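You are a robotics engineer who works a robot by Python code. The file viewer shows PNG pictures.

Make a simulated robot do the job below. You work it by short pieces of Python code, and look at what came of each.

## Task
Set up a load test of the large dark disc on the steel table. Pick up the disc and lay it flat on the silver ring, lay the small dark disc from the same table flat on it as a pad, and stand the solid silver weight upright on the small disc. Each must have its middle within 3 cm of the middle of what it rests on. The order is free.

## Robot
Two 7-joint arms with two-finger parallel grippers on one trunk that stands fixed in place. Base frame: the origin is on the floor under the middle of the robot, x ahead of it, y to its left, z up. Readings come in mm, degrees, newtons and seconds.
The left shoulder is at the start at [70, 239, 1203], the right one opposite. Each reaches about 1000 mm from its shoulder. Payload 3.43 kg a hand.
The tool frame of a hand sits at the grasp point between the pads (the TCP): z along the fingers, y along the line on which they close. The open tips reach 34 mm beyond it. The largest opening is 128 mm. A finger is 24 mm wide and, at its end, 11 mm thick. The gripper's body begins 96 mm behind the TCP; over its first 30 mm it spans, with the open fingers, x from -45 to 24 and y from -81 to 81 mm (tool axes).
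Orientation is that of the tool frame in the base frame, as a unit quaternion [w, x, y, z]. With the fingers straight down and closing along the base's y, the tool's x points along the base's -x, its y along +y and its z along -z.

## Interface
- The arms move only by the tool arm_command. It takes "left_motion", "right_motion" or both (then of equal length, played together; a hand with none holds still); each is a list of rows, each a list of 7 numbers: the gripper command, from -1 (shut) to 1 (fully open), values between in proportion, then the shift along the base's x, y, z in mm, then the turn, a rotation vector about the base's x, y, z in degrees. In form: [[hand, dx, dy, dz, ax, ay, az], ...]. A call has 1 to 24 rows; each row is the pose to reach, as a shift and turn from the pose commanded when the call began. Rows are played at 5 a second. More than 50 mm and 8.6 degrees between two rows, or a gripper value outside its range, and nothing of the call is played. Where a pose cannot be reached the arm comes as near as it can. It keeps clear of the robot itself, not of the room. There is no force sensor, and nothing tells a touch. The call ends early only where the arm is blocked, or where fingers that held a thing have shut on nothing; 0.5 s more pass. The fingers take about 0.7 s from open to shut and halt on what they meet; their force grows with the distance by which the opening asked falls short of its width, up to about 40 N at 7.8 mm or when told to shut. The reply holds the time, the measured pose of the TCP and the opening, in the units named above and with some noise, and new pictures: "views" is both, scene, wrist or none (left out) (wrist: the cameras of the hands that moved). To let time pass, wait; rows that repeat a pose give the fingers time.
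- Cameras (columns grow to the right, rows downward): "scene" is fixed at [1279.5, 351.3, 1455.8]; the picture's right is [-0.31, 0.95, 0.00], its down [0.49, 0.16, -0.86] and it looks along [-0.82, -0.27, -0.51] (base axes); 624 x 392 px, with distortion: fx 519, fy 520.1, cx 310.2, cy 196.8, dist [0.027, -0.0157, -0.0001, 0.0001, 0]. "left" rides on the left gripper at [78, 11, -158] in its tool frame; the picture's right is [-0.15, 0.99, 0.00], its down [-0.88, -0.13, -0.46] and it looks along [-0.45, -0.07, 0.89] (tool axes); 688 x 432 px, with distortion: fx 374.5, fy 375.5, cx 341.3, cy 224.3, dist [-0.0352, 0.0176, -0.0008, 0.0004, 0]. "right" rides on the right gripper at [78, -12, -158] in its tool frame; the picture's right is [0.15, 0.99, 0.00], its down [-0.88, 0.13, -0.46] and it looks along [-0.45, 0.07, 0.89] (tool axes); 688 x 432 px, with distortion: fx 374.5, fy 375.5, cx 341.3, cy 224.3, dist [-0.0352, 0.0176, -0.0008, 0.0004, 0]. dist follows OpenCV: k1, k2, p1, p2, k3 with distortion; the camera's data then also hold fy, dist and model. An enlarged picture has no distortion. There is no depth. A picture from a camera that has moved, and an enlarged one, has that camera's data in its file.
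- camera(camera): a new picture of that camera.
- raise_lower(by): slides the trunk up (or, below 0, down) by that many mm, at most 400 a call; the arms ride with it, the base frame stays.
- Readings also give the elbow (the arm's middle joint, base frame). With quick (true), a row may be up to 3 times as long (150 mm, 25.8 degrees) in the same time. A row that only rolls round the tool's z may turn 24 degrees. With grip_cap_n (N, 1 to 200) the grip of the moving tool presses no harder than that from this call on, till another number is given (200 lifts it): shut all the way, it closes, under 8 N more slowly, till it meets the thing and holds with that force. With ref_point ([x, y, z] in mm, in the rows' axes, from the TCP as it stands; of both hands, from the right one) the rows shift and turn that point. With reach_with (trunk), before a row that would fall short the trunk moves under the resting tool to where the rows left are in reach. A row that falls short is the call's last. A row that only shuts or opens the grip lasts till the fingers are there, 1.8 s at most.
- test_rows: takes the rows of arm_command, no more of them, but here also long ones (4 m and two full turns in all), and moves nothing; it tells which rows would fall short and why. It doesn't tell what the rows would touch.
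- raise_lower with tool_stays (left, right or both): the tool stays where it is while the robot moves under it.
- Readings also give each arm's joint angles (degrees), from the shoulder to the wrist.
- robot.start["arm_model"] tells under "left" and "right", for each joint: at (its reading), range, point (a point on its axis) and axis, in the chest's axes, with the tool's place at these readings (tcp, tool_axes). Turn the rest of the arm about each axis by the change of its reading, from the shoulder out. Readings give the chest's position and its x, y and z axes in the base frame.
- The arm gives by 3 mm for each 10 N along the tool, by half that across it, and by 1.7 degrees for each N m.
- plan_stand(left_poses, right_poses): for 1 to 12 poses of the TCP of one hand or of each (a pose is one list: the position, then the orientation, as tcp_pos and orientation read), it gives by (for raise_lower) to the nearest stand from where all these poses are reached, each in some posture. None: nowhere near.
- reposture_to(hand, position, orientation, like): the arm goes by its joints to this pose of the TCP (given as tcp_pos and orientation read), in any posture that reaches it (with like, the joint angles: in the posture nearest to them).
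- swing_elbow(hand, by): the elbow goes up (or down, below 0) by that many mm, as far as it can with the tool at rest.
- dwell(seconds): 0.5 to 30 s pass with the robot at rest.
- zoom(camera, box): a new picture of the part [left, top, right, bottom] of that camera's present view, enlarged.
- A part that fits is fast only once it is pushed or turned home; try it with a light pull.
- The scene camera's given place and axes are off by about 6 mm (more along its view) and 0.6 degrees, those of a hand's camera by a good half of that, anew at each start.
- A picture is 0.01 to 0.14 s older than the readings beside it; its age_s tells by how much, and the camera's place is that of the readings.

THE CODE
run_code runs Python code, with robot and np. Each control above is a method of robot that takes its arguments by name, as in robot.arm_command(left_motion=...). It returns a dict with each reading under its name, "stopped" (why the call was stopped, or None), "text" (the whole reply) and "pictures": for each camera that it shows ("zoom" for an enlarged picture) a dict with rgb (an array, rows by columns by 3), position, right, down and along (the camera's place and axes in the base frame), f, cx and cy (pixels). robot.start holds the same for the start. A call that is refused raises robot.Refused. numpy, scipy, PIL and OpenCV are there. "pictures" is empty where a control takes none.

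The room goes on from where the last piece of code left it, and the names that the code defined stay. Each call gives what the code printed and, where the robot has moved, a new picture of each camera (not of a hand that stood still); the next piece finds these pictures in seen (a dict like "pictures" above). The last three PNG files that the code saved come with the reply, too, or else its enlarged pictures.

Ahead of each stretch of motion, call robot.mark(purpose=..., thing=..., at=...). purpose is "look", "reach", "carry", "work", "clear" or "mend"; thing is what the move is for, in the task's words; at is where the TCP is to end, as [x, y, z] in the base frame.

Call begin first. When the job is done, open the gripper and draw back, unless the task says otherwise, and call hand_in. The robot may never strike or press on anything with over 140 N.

Request:
begin()

```text
The code runs in /workdir/runs/start0.
time_s: 0.0
left_tcp_pos: [497.8, 340.6, 1156.3]
left_orientation: [-0.001, 0.0, 1.0, -0.001]
left_finger_gap: 128.3
left_joint angles: [96.0, 58.1, -65.4, 114.7, 106.4, -115.2, 61.0]
left_elbow: [318.1, 588.5, 1245.1]
right_tcp_pos: [657.6, -102.6, 1115.9]
right_orientation: [-0.001, 0.0, 1.0, 0.0]
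right_finger_gap: 127.8
right_joint angles: [94.7, 22.0, -73.4, 83.7, -87.7, 108.6, -117.3]
right_elbow: [473.6, -370.2, 1246.6]
trunk travel left (down, up): [-683.0, 257.0]
chest position: [5.0, 0.8, 1202.6]
chest axes: [[1.0, 0.0002, -0.0043], [-0.0002, 1.0, -0.001], [0.0043, 0.001, 1.0]]
at 0 s; pictures: scene, right, left
```

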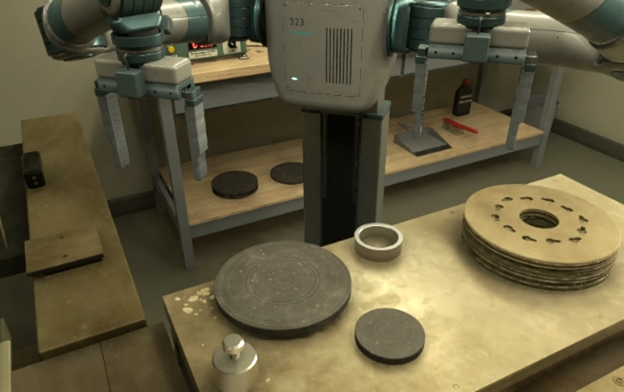

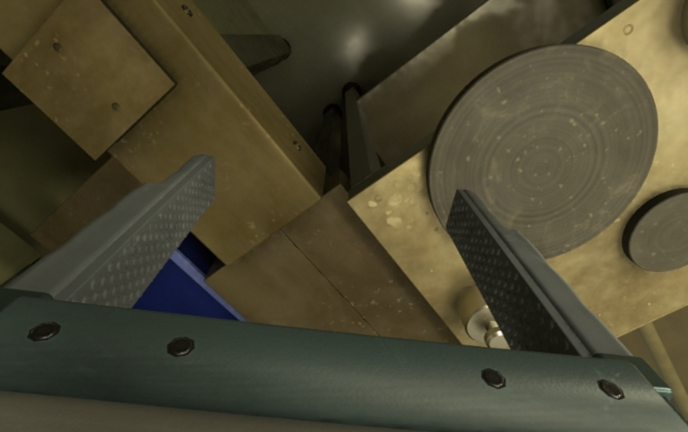

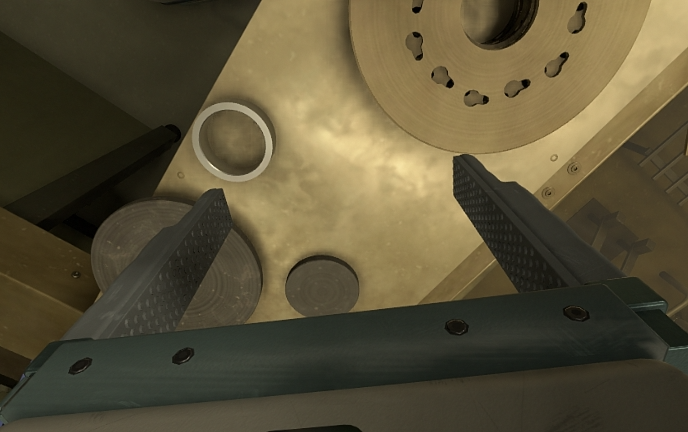

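```python
import json
from PIL import Image
s=robot.start
print(s.keys())
print(s['text'])
for k,p in s['pictures'].items():
    print(k,{a:(b if a!='rgb' else b.shape) for a,b in p.items()})
print(json.dumps(s['arm_model'],default=str))
for k,p in s['pictures'].items():
    Image.fromarray(p['rgb']).resize((p['rgb'].shape[1]*2,p['rgb'].shape[0]*2),Image.LANCZOS).save(f'start_{k}.png')
```

```text
dict_keys(['stopped', 'text', 'time_s', 'left_tcp_pos', 'left_orientation', 'left_finger_gap', 'left_joint angles', 'left_elbow', 'right_tcp_pos', 'right_orientation', 'right_finger_gap', 'right_joint angles', 'right_elbow', 'trunk travel left (down, up)', 'chest position', 'chest axes', 'pictures', 'arm_model'])
time_s: 0.0
left_tcp_pos: [497.8, 340.6, 1156.3]
left_orientation: [-0.001, 0.0, 1.0, -0.001]
left_finger_gap: 128.3
left_joint angles: [96.0, 58.1, -65.4, 114.7, 106.4, -115.2, 61.0]
left_elbow: [318.1, 588.5, 1245.1]
right_tcp_pos: [657.6, -102.6, 1115.9]
right_orientation: [-0.001, 0.0, 1.0, 0.0]
right_finger_gap: 127.8
right_joint angles: [94.7, 22.0, -73.4, 83.7, -87.7, 108.6, -117.3]
right_elbow: [473.6, -370.2, 1246.6]
trunk travel left (down, up): [-683.0, 257.0]
chest position: [5.0, 0.8, 1202.6]
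chest axes: [[1.0, 0.0002, -0.0043], [-0.0002, 1.0, -0.001], [0.0043, 0.001, 1.0]]
scene {'position': array([1279.5,  351.3, 1455.8]), 'right': array([-0.3118,  0.9501,  0.    ]), 'down': array([ 0.4868,  0.1598, -0.8588]), 'along': array([-0.8159, -0.2678, -0.5124]), 'f': 519.0, 'cx': 310.2, 'cy': 196.8, 'fy': 520.1, 'dist': array([ 0.027 , -0.0157, -0.0001,  0.0001,  0.    ]), 'model': 'radial', 'age_s': 0.096, 'rgb': (392, 624, 3)}
right {'position': array([ 581.4, -111.6, 1275.1]), 'right': array([-1.471e-01,  9.891e-01, -8.000e-04]), 'down': array([0.8813, 0.1315, 0.4538]), 'along': array([ 0.449 ,  0.066 , -0.8911]), 'f': 374.5, 'cx': 341.3, 'cy': 224.3, 'fy': 375.5, 'dist': array([-0.0352,  0.0176, -0.0008,  0.0004,  0.    ]), 'model': 'radial', 'age_s': 0.095, 'rgb': (432, 688, 3)}
left {'position': array([ 419.9,  351.7, 1315. ]), 'right': array([ 0.1456,  0.9893, -0.001 ]), 'down': array([ 0.8811, -0.1292,  0.4549]), 'along': array([ 0.4499, -0.0671, -0.8906]), 'f': 374.5, 'cx': 341.3, 'cy': 224.3, 'fy': 375.5, 'dist': array([-0.0352,  0.0176, -0.0008,  0.0004,  0.    ]), 'model': 'radial', 'age_s': 0.094, 'rgb': (432, 688, 3)}
{"left": {"at": [96.03, 58.1, -65.37, 114.7, 106.38, -115.18, 61.01], "range": [[-66.0, 170.0], [-23.0, 147.0], [-147.0, 147.0], [2.0, 144.0], [-164.0, 164.0], [-115.0, 115.0], [-172.0, 172.0]], "point": [[64.8, 162.0, 0.8], [64.8, 238.2, 0.9], [132.3, 347.3, 8.4], [313.4, 586.2, 42.3], [385.8, 519.5, 96.9], [485.6, 338.3, 194.9], [486.0, 338.4, 139.9]], "axis": [[0.0, -1.0, -0.001], [-0.1094, -0.001, 0.994], [-0.5252, -0.8489, -0.0587], [0.4511, -0.2193, -0.8651], [-0.436, 0.7916, -0.4281], [-0.8743, -0.4853, -0.0069], [-0.0074, -0.0009, 1.0]], "slides": [false, false, false, false, false, false, false], "tcp": [487.3, 338.5, -41.1], "tool_axes":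 [[-1.0, -0.0006, -0.0074], [-0.0006, 1.0, 0.0009], [0.0074, 0.0009, -1.0]]}, "right": {"at": [94.7, 22.03, -73.4, 83.7, -87.69, 108.62, -117.34], "range": [[-66.0, 170.0], [-23.0, 147.0], [-147.0, 147.0], [2.0, 144.0], [-164.0, 164.0], [-115.0, 115.0], [-172.0, 172.0]], "point": [[64.8, -164.5, 0.5], [64.8, -240.7, 0.4], [183.5, -288.9, 10.6], [471.4, -372.4, 44.8], [546.7, -297.1, 81.1], [645.8, -104.5, 155.1], [646.2, -104.5, 100.1]], "axis": [[0.0, -1.0, -0.001], [0.0863, 0.001, -0.9963], [0.9235, -0.3751, 0.0796], [-0.1894, -0.2658, 0.9452], [0.4328, 0.8415, 0.3234], [-0.8883, 0.4593, -0.0062], [0.0075, 0.001, -1.0]], "slides": [false, false, false, false, false, false, false], "tcp": [647.6, -104.3, -80.9], "tool_axes": [[-1.0, 0.0001, -0.0075], [0.0001, 1.0, 0.001], [0.0075, 0.001, -1.0]]}}
at 0 s; pictures: start_scene.png, start_right.png, start_left.png
```

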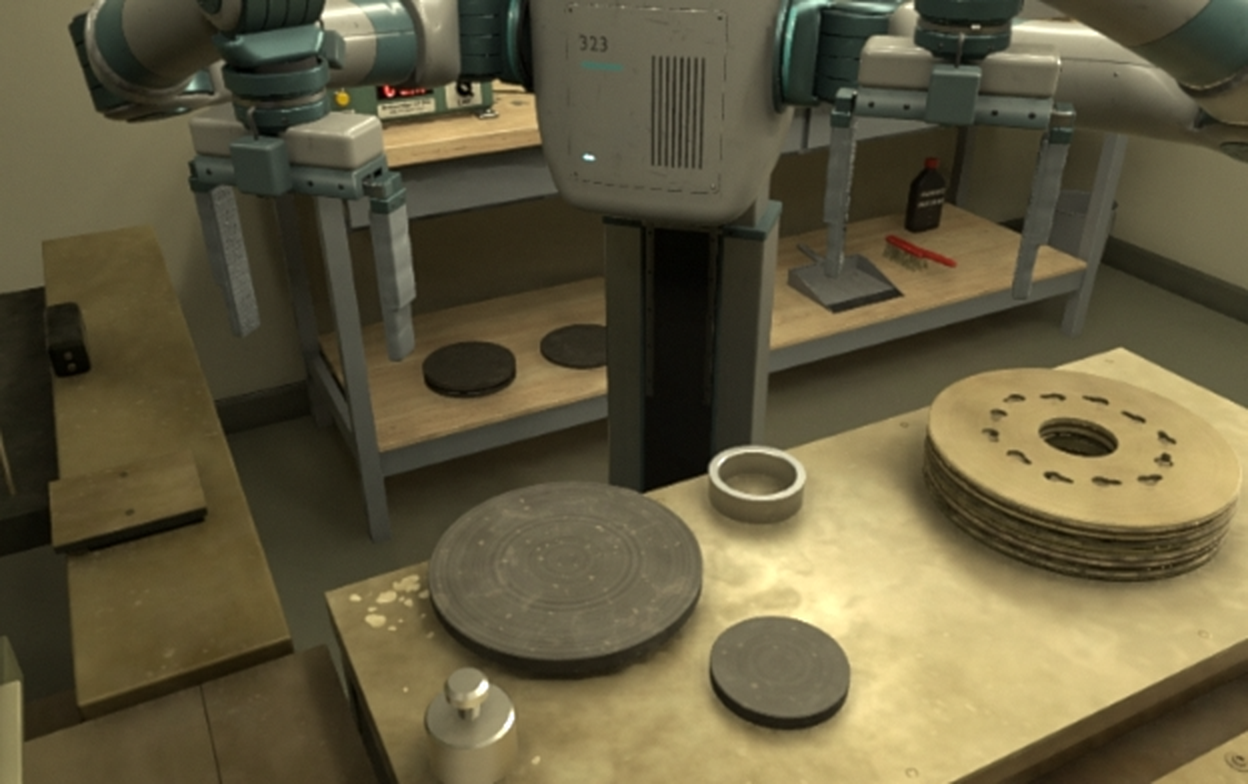

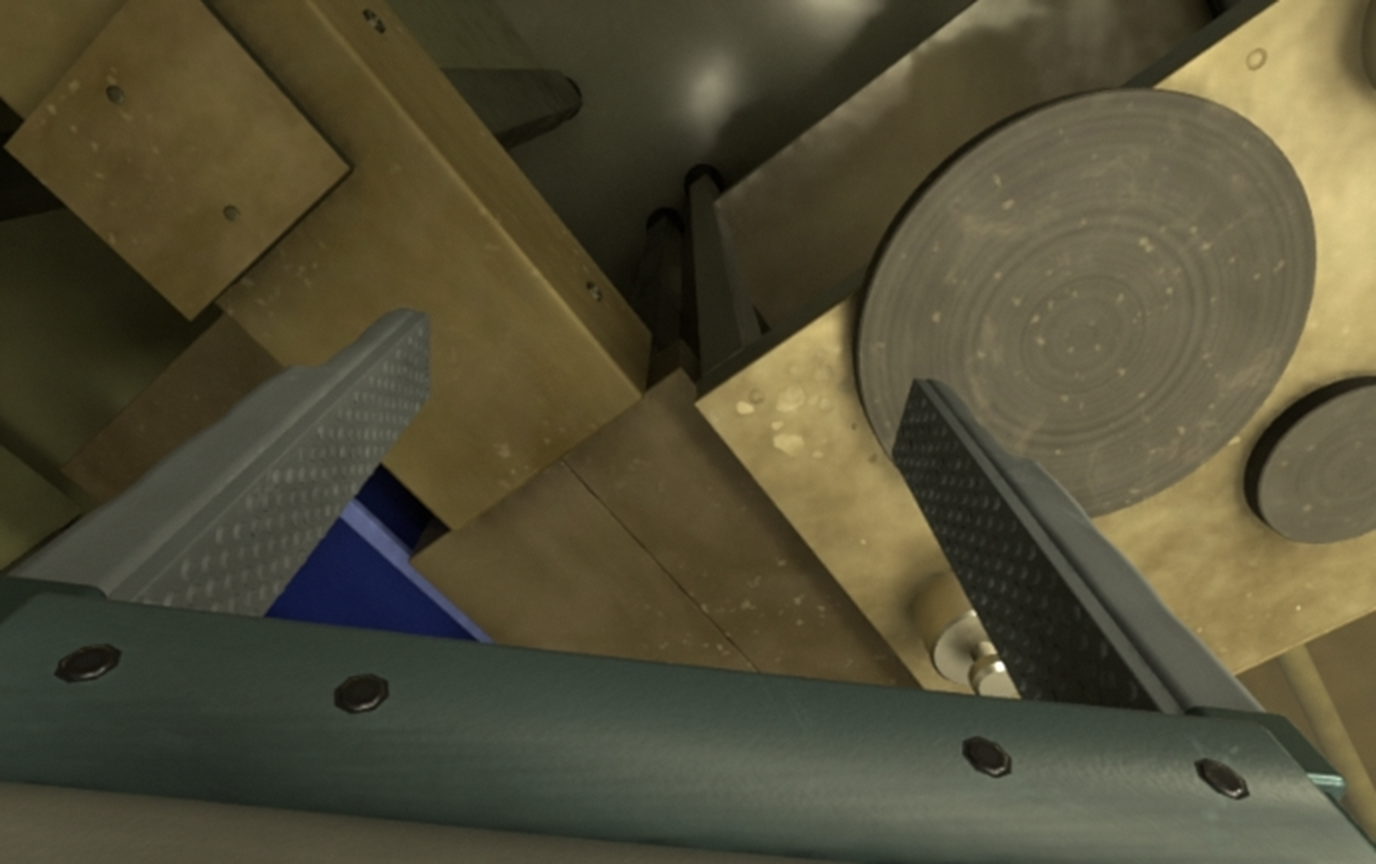

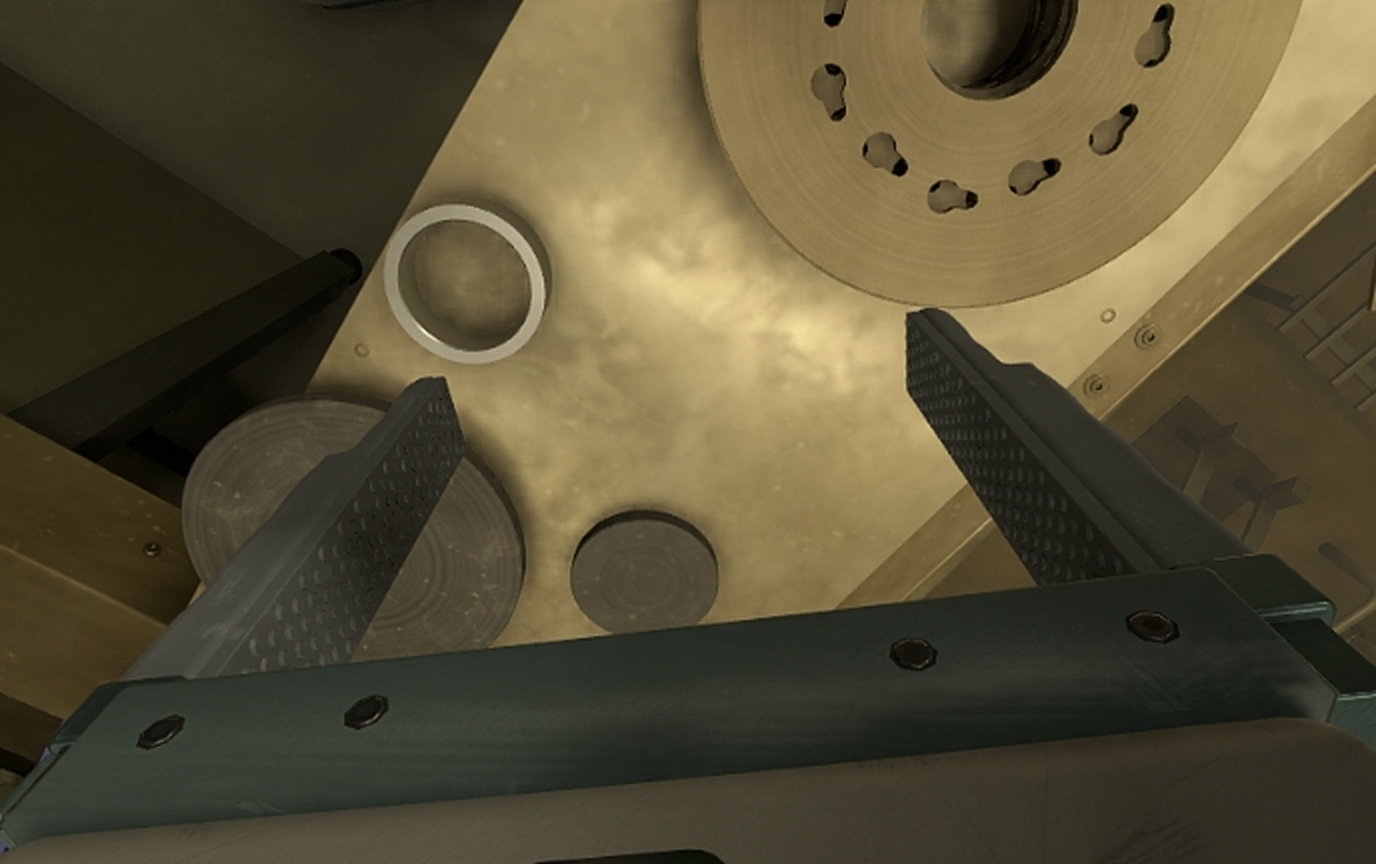

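```python
Z={}
def zoom(name,cam,box):
    r=robot.zoom(camera=cam,box=box)
    p=r['pictures']['zoom']; Z[name]=p
    Image.fromarray(p['rgb']).save(f'{name}.png')
    print(name,{a:(b if a!='rgb' else b.shape) for a,b in p.items()})
    return p
zoom('s_big','scene',[200,225,370,345])
zoom('s_ring','scene',[335,210,425,275])
zoom('s_small','scene',[335,295,445,375])
```

```text
s_big {'position': array([1279.5,  351.3, 1455.8]), 'right': array([-0.3118,  0.9501,  0.    ]), 'down': array([ 0.4868,  0.1598, -0.8588]), 'along': array([-0.8159, -0.2678, -0.5124]), 'f': 1687.1, 'cx': 393.7, 'cy': -91.5, 'age_s': 0.096, 'rgb': (388, 624, 3)}
s_ring {'position': array([1279.5,  351.3, 1455.8]), 'right': array([-0.3118,  0.9501,  0.    ]), 'down': array([ 0.4868,  0.1598, -0.8588]), 'along': array([-0.8159, -0.2678, -0.5124]), 'f': 3106.3, 'cx': -105.4, 'cy': -78.7, 'age_s': 0.096, 'rgb': (388, 624, 3)}
s_small {'position': array([1279.5,  351.3, 1455.8]), 'right': array([-0.3118,  0.9501,  0.    ]), 'down': array([ 0.4868,  0.1598, -0.8588]), 'along': array([-0.8159, -0.2678, -0.5124]), 'f': 2534.1, 'cx': -76.7, 'cy': -477.3, 'age_s': 0.096, 'rgb': (388, 624, 3)}
at 0 s; pictures: s_big.png, s_ring.png, s_small.png
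```

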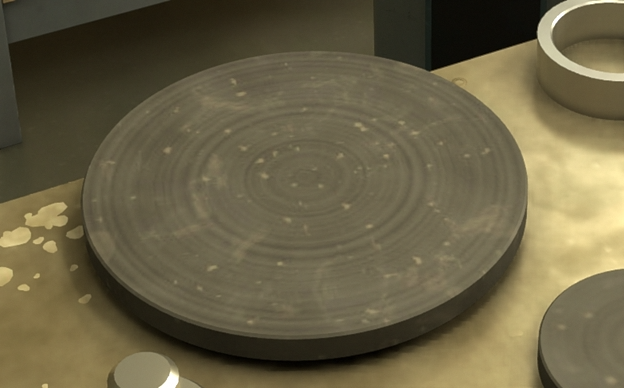

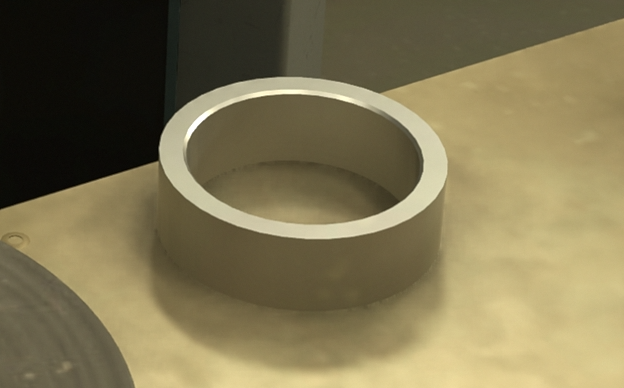

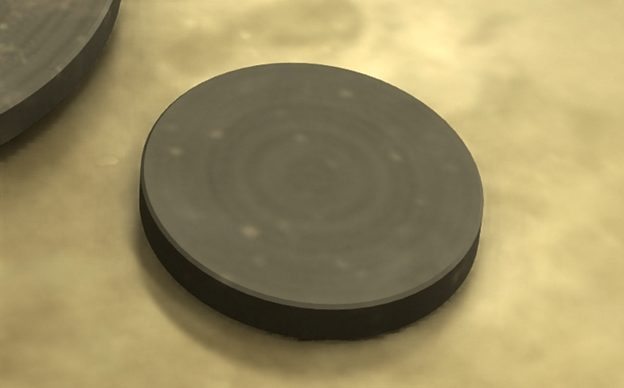

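```python
zoom('s_w','scene',[190,322,290,392])
zoom('r_big','right',[400,20,688,280])
zoom('l_ring','left',[160,80,310,200])
```

```text
s_w {'position': array([1279.5,  351.3, 1455.8]), 'right': array([-0.3118,  0.9501,  0.    ]), 'down': array([ 0.4868,  0.1598, -0.8588]), 'along': array([-0.8159, -0.2678, -0.5124]), 'f': 2901.1, 'cx': 703.3, 'cy': -696.8, 'age_s': 0.096, 'rgb': (388, 624, 3)}
r_big {'position': array([ 581.4, -111.6, 1275.1]), 'right': array([-1.471e-01,  9.891e-01, -8.000e-04]), 'down': array([0.8813, 0.1315, 0.4538]), 'along': array([ 0.449 ,  0.066 , -0.8911]), 'f': 616.0, 'cx': 92.3, 'cy': 339.8, 'age_s': 0.095, 'rgb': (433, 688, 3)}
l_ring {'position': array([ 419.9,  351.7, 1315. ]), 'right': array([ 0.1456,  0.9893, -0.001 ]), 'down': array([ 0.8811, -0.1292,  0.4549]), 'along': array([ 0.4499, -0.0671, -0.8906]), 'f': 1339.5, 'cx': 727.8, 'cy': 519.7, 'age_s': 0.094, 'rgb': (433, 688, 3)}
at 0 s; pictures: s_w.png, r_big.png, l_ring.png
```

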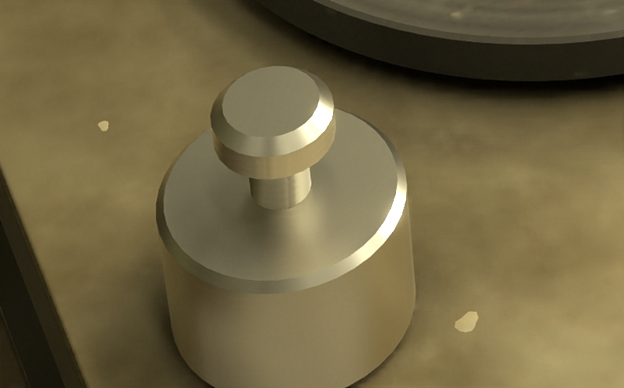

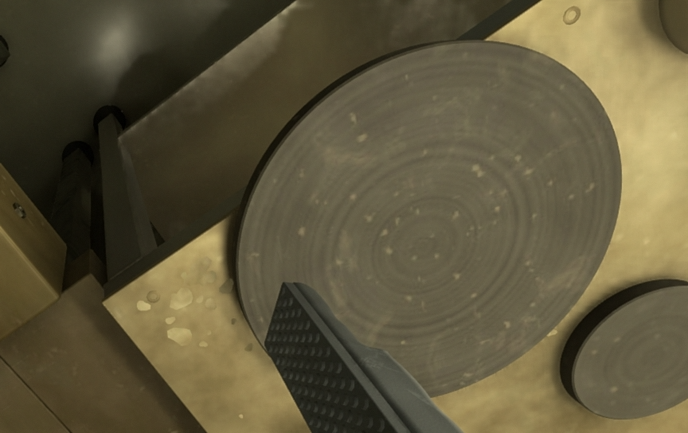

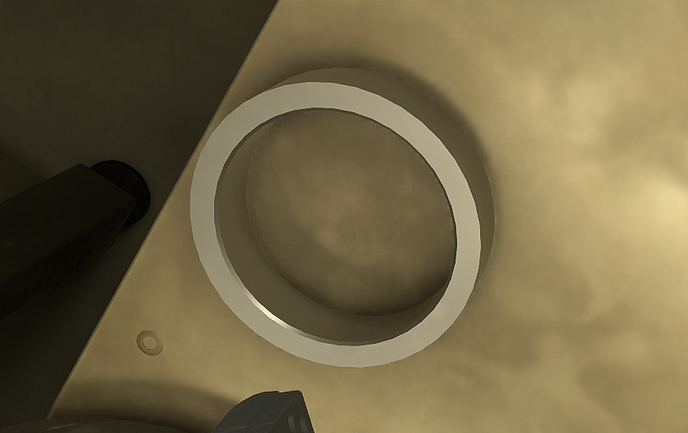

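```python
zoom('l_big','left',[70,170,290,340])
zoom('l_small','left',[270,240,380,325])
zoom('r_w','right',[440,275,550,360])
```

```text
l_big {'position': array([ 419.9,  351.7, 1315. ]), 'right': array([ 0.1456,  0.9893, -0.001 ]), 'down': array([ 0.8811, -0.1292,  0.4549]), 'along': array([ 0.4499, -0.0671, -0.8906]), 'f': 941.5, 'cx': 755.3, 'cy': 137.7, 'age_s': 0.094, 'rgb': (433, 688, 3)}
l_small {'position': array([ 419.9,  351.7, 1315. ]), 'right': array([ 0.1456,  0.9893, -0.001 ]), 'down': array([ 0.8811, -0.1292,  0.4549]), 'along': array([ 0.4499, -0.0671, -0.8906]), 'f': 1903.2, 'cx': 427.2, 'cy': -79.7, 'age_s': 0.094, 'rgb': (433, 688, 3)}
r_w {'position': array([ 581.4, -111.6, 1275.1]), 'right': array([-1.471e-01,  9.891e-01, -8.000e-04]), 'down': array([0.8813, 0.1315, 0.4538]), 'along': array([ 0.449 ,  0.066 , -0.8911]), 'f': 1875.6, 'cx': -433.0, 'cy': -254.0, 'age_s': 0.095, 'rgb': (433, 688, 3)}
at 0 s; pictures: l_big.png, l_small.png, r_w.png
```

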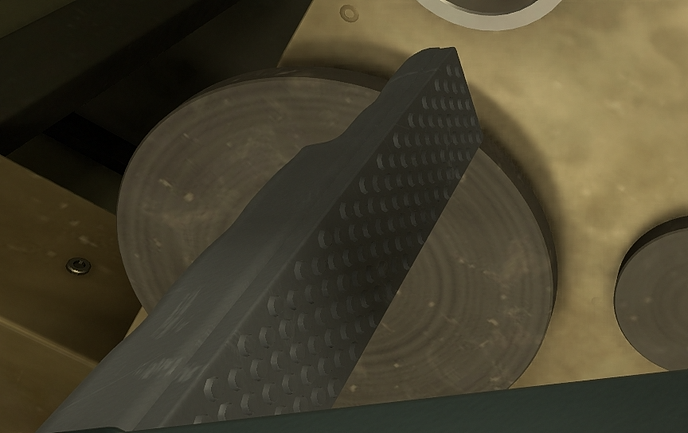

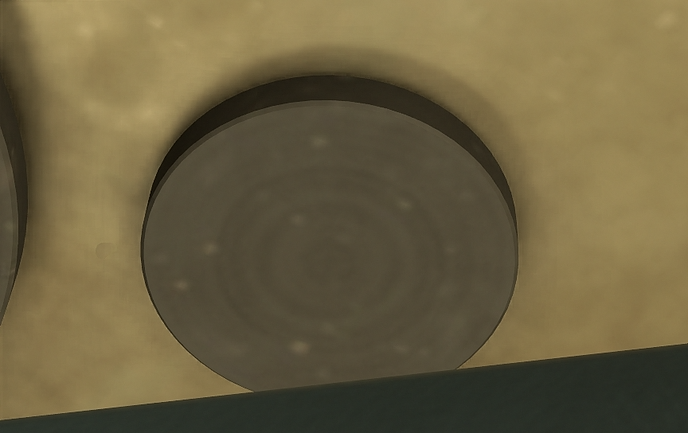

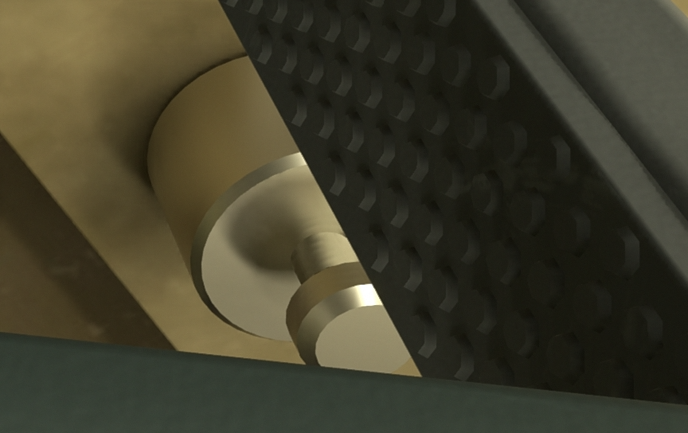

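```python
import cv2
from scipy.optimize import least_squares
from scipy.spatial.transform import Rotation as Rot
def ray(p,u,v):
    fy=p.get('fy',p['f'])
    if 'dist' in p:
        K=np.array([[p['f'],0,p['cx']],[0,fy,p['cy']],[0,0,1.]])
        x,y=cv2.undistortPoints(np.array([[[u,v]]],float),K,np.array(p['dist']))[0,0]
    else:
        x,y=(u-p['cx'])/p['f'],(v-p['cy'])/fy
    d=np.array(p['right'])*x+np.array(p['down'])*y+np.array(p['along'])
    return np.array(p['position'],float),d/np.linalg.norm(d)
def proj(p,P):
    P=np.atleast_2d(np.array(P,float))-p['position']
    x=P@p['right'];y=P@p['down'];z=P@p['along']
    x=x/z;y=y/z
    if 'dist' in p:
        k1,k2,p1,p2,k3=p['dist'];r2=x*x+y*y;a=1+k1*r2+k2*r2**2+k3*r2**3
        x,y=x*a+2*p1*x*y+p2*(r2+2*x*x),y*a+p1*(r2+2*y*y)+2*p2*x*y
    return np.stack([p['f']*x+p['cx'],p.get('fy',p['f'])*y+p['cy']],1)
def tri(obs):
    A=np.zeros((3,3));b=np.zeros(3);R=[]
    for p,u,v in obs:
        o,d=ray(p,u,v);M=np.eye(3)-np.outer(d,d);A+=M;b+=M@o;R.append((o,M))
    X=np.linalg.solve(A,b)
    return X.round(1),[round(float(np.linalg.norm(M@(X-o))),1) for o,M in R]
def onz(p,u,v,z):
    o,d=ray(p,u,v);return o+d*(z-o[2])/d[2]
S,L,Rr=[s['pictures'][k] for k in('scene','left','right')]
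print('table mark',tri([(Z['s_ring'],14,239),(Z['l_ring'],150,342),(Z['r_big'],571.5,15)]))
print('table mark lr',tri([(Z['l_ring'],150,342),(Z['r_big'],571.5,15)]))
print('small spot1',tri([(Z['s_small'],249,231),(Z['l_small'],300,347),(Z['r_big'],636,388)]))
print('small spot2',tri([(Z['s_small'],346,93),(Z['l_small'],320,142)]))
print('small spot3',tri([(Z['s_small'],216,134),(Z['l_small'],211,247)]))
print('small spot4',tri([(Z['s_small'],176,152),(Z['l_small'],181,286)]))
print('big centre',tri([(Z['s_big'],304,177),(Z['r_big'],421,243)]))
print('ring centre',tri([(Z['s_ring'],303,156),(Z['l_ring'],336,224)]))
print('corner',tri([(S,163,296.5),(Rr,348,202)]))
print('spot',tri([(S,187.5,310),(Rr,394.5,220.5)]))
print('knob',tri([(Z['s_w'],271,101),(Z['r_w'],366,344)]))
```

```text
table mark (array([539.8, 145.1, 891.2]), [5.4, 5.3, 3.7])
table mark lr (array([538.1, 143.1, 899.1]), [0.0, 0.0])
small spot1 (array([747.4, 276.8, 912.3]), [8.7, 8.1, 10.3])
small spot2 (array([686.3, 289.1, 904.7]), [4.9, 4.9])
small spot3 (array([715.1, 254.7, 904.1]), [4.9, 4.9])
small spot4 (array([726.3, 244.7, 904.4]), [5.2, 5.2])
big centre (array([670.2, 105.3, 908.9]), [1.2, 1.2])
ring centre (array([506.2, 223.6, 913.1]), [4.7, 4.7])
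corner (array([746.5, -77.1, 886.5]), [2.8, 2.8])
spot (array([762.2, -21.7, 887.3]), [1.2, 1.2])
knob (array([860.7, 110.2, 962.4]), [0.2, 0.2])
at 0 s; pictures: none, as the robot has not moved
```

```python
def mosaic(cam,box,scale=4,tile=(140,88)):
    # undistorted pinhole mosaic from zoom tiles
    tiles=[]
    x0,y0,x1,y1=box
    nx=int(np.ceil((x1-x0)/(tile[0]-6)));ny=int(np.ceil((y1-y0)/(tile[1]-6)))
    for a in np.linspace(x0,x1-tile[0],nx):
        for b in np.linspace(y0,y1-tile[1],ny):
            tiles.append(robot.zoom(camera=cam,box=[int(a),int(b),int(a)+tile[0],int(b)+tile[1]])['pictures']['zoom'])
    base=s['pictures'][cam]
    f=base['f']*scale;cx=(base['cx']-x0)*scale;cy=(base['cy']-y0)*scale
    W=int((x1-x0)*scale);H=int((y1-y0)*scale)
    acc=np.zeros((H,W,3));wt=np.zeros((H,W))
    for t in tiles:
        k=f/t['f'];M=np.array([[k,0,cx-k*t['cx']],[0,k,cy-k*t['cy']]])
        h,w=t['rgb'].shape[:2]
        yy,xx=np.mgrid[:h,:w];m=np.minimum(np.minimum(xx,w-1-xx),np.minimum(yy,h-1-yy)).astype(np.float32)
        mw=cv2.warpAffine(m,M,(W,H));im=cv2.warpAffine(t['rgb'].astype(np.float32),M,(W,H),borderMode=cv2.BORDER_REPLICATE)
        acc+=im*mw[...,None];wt+=mw
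    out={k:tiles[0][k] for k in('position','right','down','along')}
    out.update(f=f,cx=cx,cy=cy,rgb=(acc/np.maximum(wt,1e-6)[...,None]).clip(0,255).astype(np.uint8),cam=cam)
    return out
MS=mosaic('scene',[140,160,624,392],4)
ML=mosaic('left',[70,0,688,340],4)
MR=mosaic('right',[320,0,688,360],4)
def topview(p,z,xr=(250,950),yr=(-120,780),res=1.5):
    xs=np.arange(xr[0],xr[1],1/res);ys=np.arange(yr[0],yr[1],1/res)
    X,Y=np.meshgrid(xs,ys,indexing='ij')
    uv=proj(p,np.stack([X.ravel(),Y.ravel(),np.full(X.size,z)],1)).astype(np.float32)
    return cv2.remap(p['rgb'],uv[:,0].reshape(X.shape),uv[:,1].reshape(X.shape),cv2.INTER_LINEAR)
for n,p in(('MS',MS),('ML',ML),('MR',MR)):
    Image.fromarray(p['rgb']).save(n+'.png');print(n,p['rgb'].shape)
```

```text
MS (928, 1936, 3)
ML (1360, 2472, 3)
MR (1440, 1472, 3)
at 0 s; pictures: MS.png, MR.png
```

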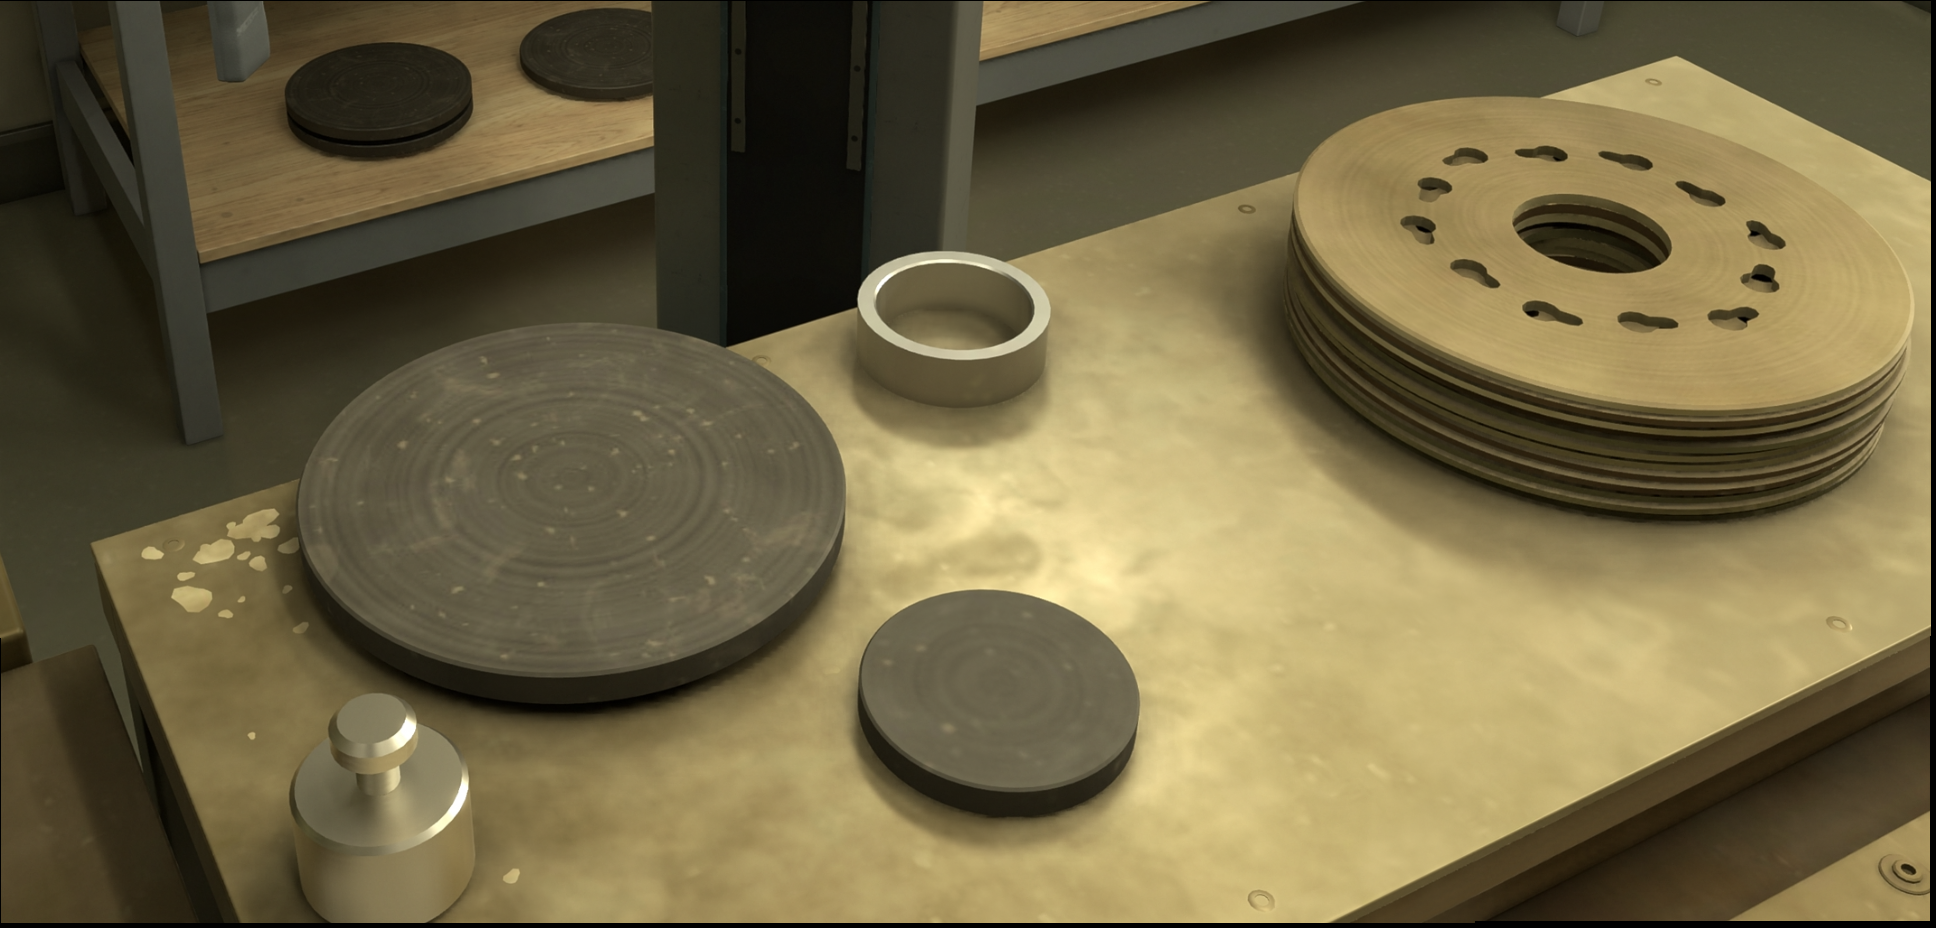

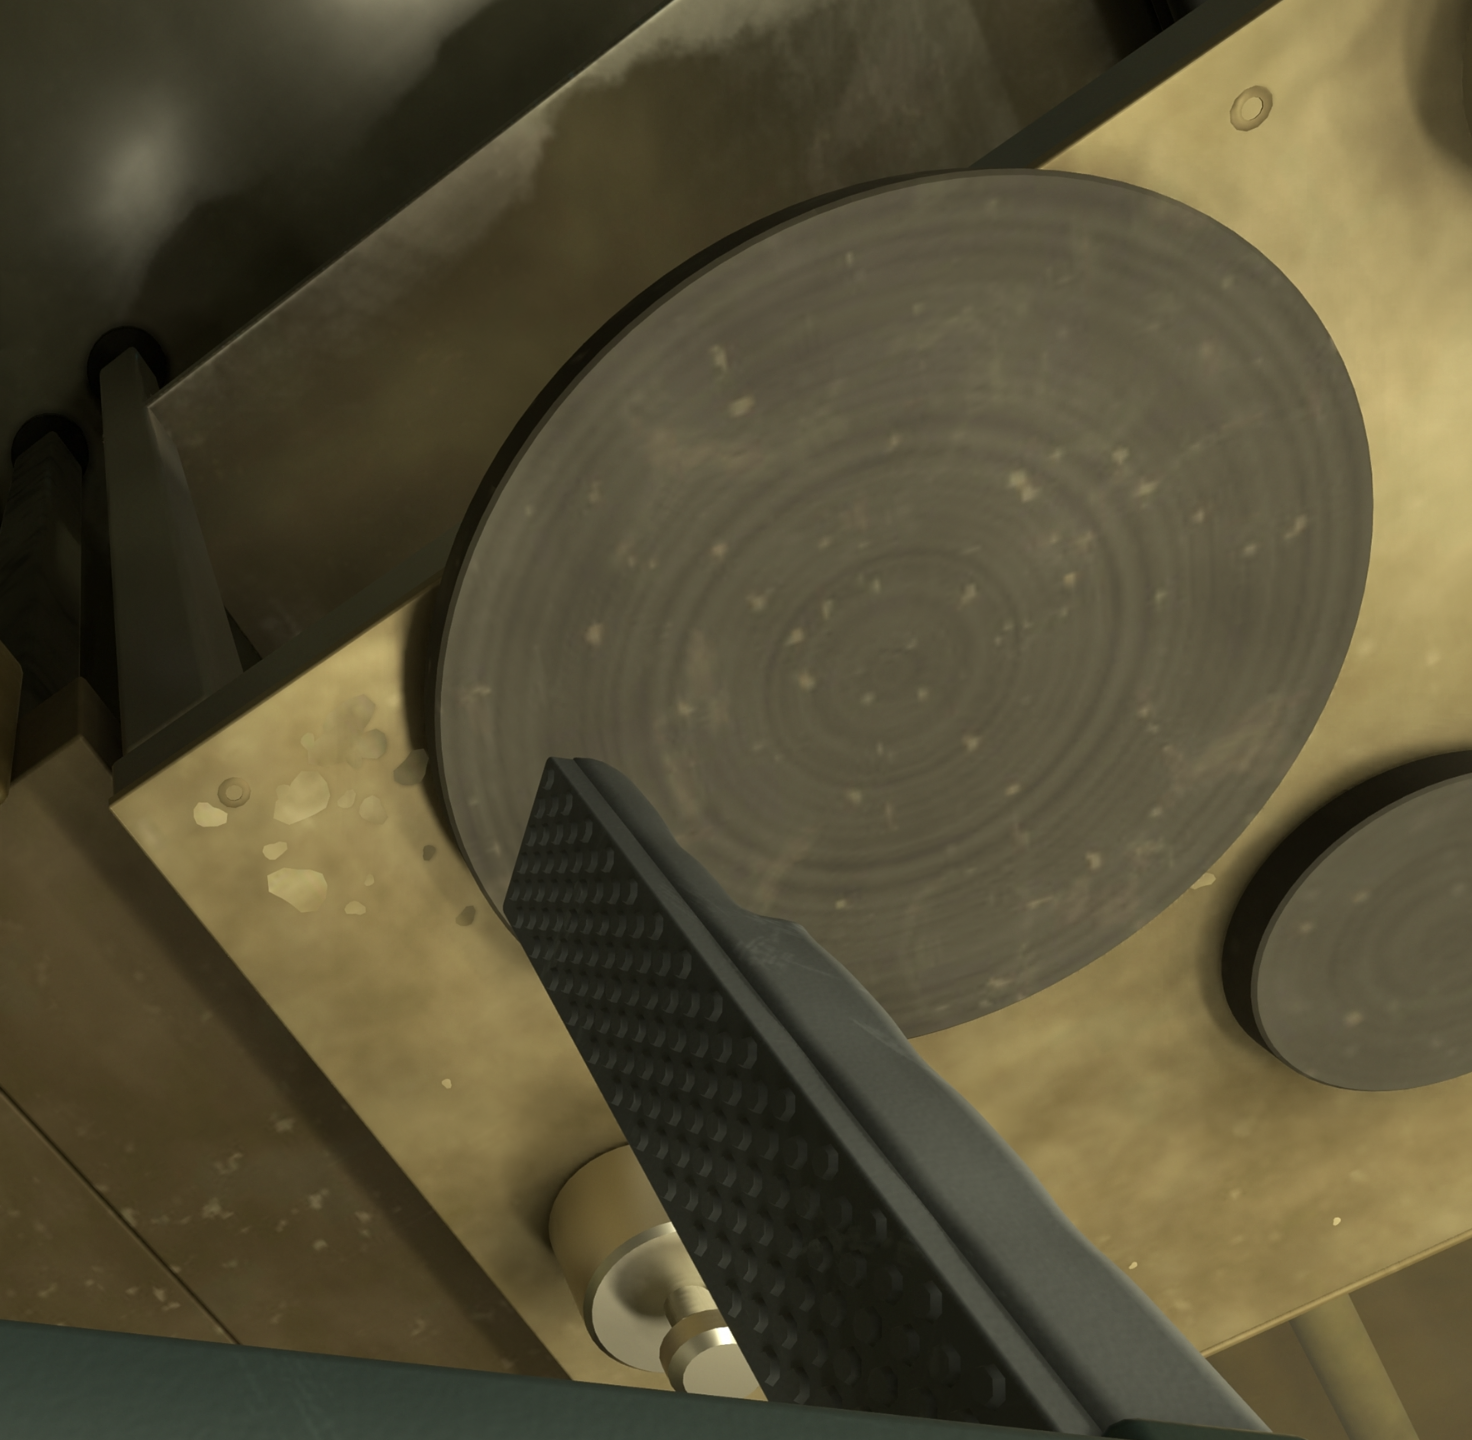

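```python
g=(255*(ML['rgb']/255.)**0.75).astype(np.uint8)
Image.fromarray(g[:,:1250]).save('MLa.png');Image.fromarray(g[:,1200:]).save('MLb.png')
```

```text
at 0 s; pictures: MLa.png, MLb.png
```

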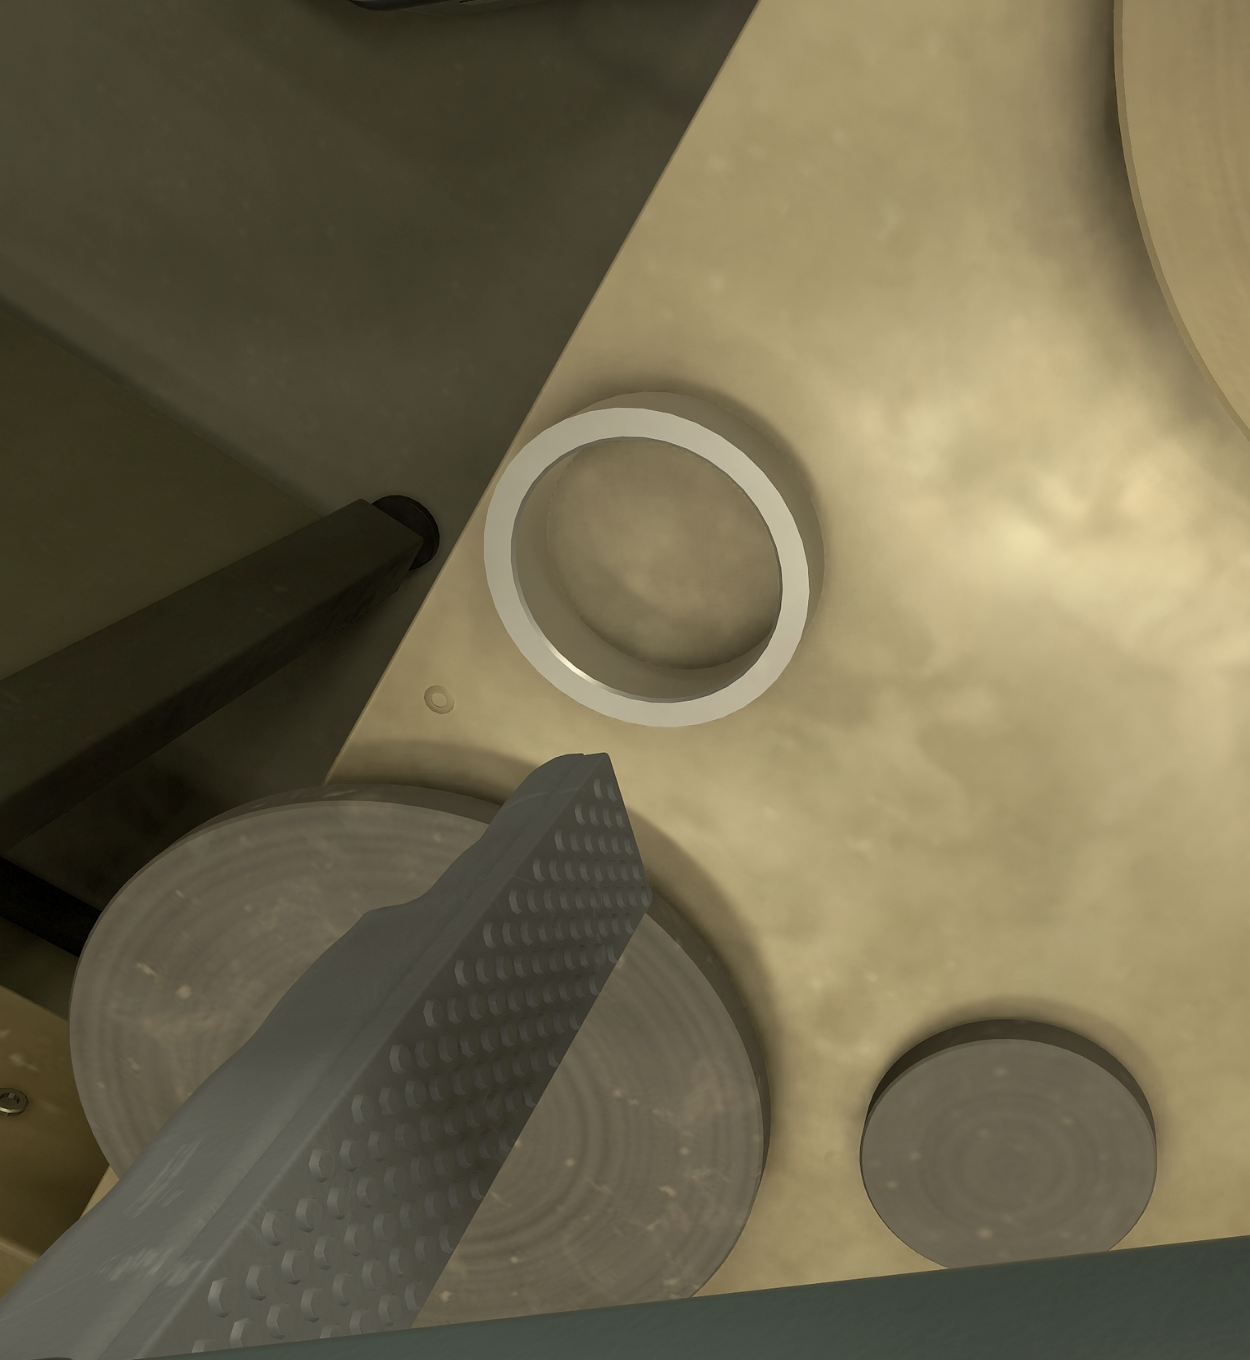

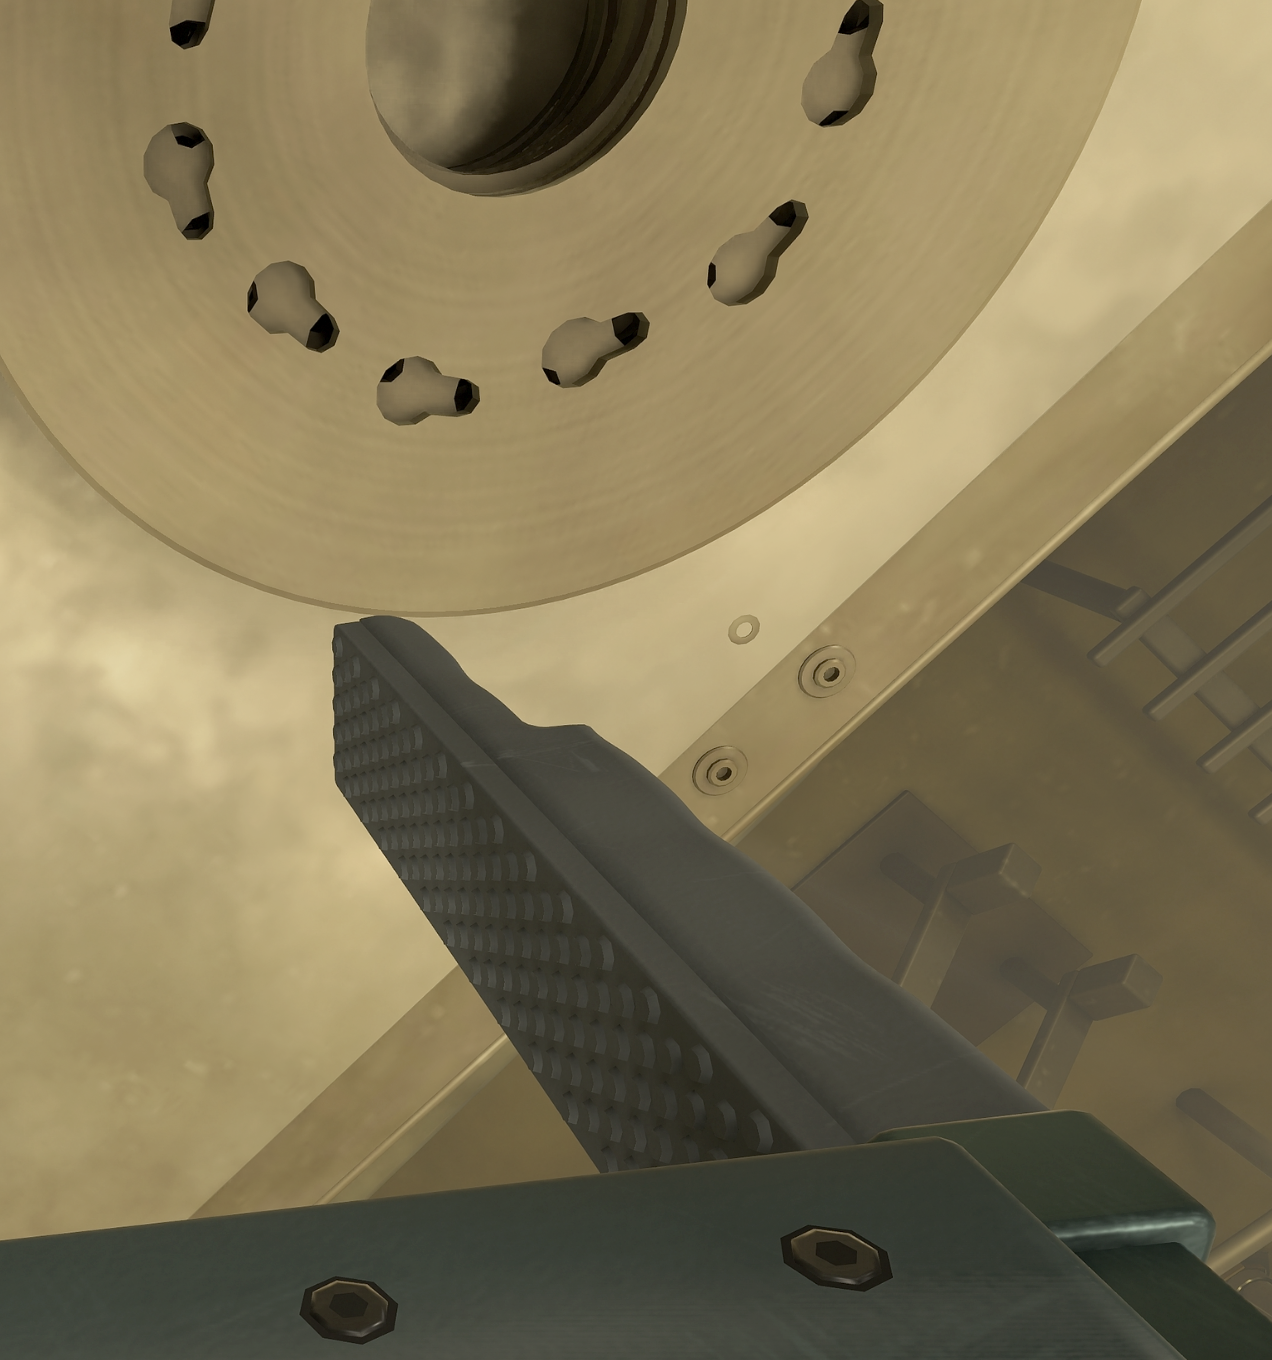

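```python
def Rq(q): return Rot.from_quat([q[1],q[2],q[3],q[0]])
def qR(R):
    q=R.as_quat();return [float(q[3]),float(q[0]),float(q[1]),float(q[2])]
def tips(st,h):
    R=Rq(st[h+'_orientation']);g=st[h+'_finger_gap']/2
    return np.array(st[h+'_tcp_pos'])+R.apply([[x,y,34] for y in(-g-11,-g,g,g+11) for x in(-12,12)])
def draw(p,pts,name,col=(255,0,0),k=1,gamma=1):
    im=(255*(p['rgb']/255.)**gamma).astype(np.uint8)
    im=cv2.resize(im,None,fx=k,fy=k,interpolation=cv2.INTER_CUBIC)
    for u,v in proj(p,pts):
        if abs(u)<1e4 and abs(v)<1e4: cv2.circle(im,(int(round((u+.5)*k-.5)),int(round((v+.5)*k-.5))),1,col,-1)
    Image.fromarray(im).save(name+'.png')
p=robot.zoom(camera='scene',box=[70,60,240,190])['pictures']['zoom'];Z['s_rf']=p;draw(p,tips(s,'right'),'s_rf',k=2,gamma=.7)
p=robot.zoom(camera='scene',box=[385,35,565,160])['pictures']['zoom'];Z['s_lf']=p;draw(p,tips(s,'left'),'s_lf',k=2,gamma=.7)
p=robot.zoom(camera='right',box=[150,110,520,320])['pictures']['zoom'];Z['r_f']=p;draw(p,tips(s,'right'),'r_f',k=2,gamma=.7)
print(proj(ML,tips(s,'left')).round(),proj(MR,tips(s,'right')).round())
```

```text
[[ 589.  916.]
 [ 538.  764.]
 [ 662.  906.]
 [ 615.  753.]
 [1557.  786.]
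 [1556.  620.]
 [1637.  776.]
 [1641.  608.]] [[-478.  762.]
 [-482.  594.]
 [-398.  773.]
 [-398.  606.]
 [ 495.  894.]
 [ 543.  740.]
 [ 569.  904.]
 [ 620.  751.]]
at 0 s; pictures: s_rf.png, s_lf.png, r_f.png
```

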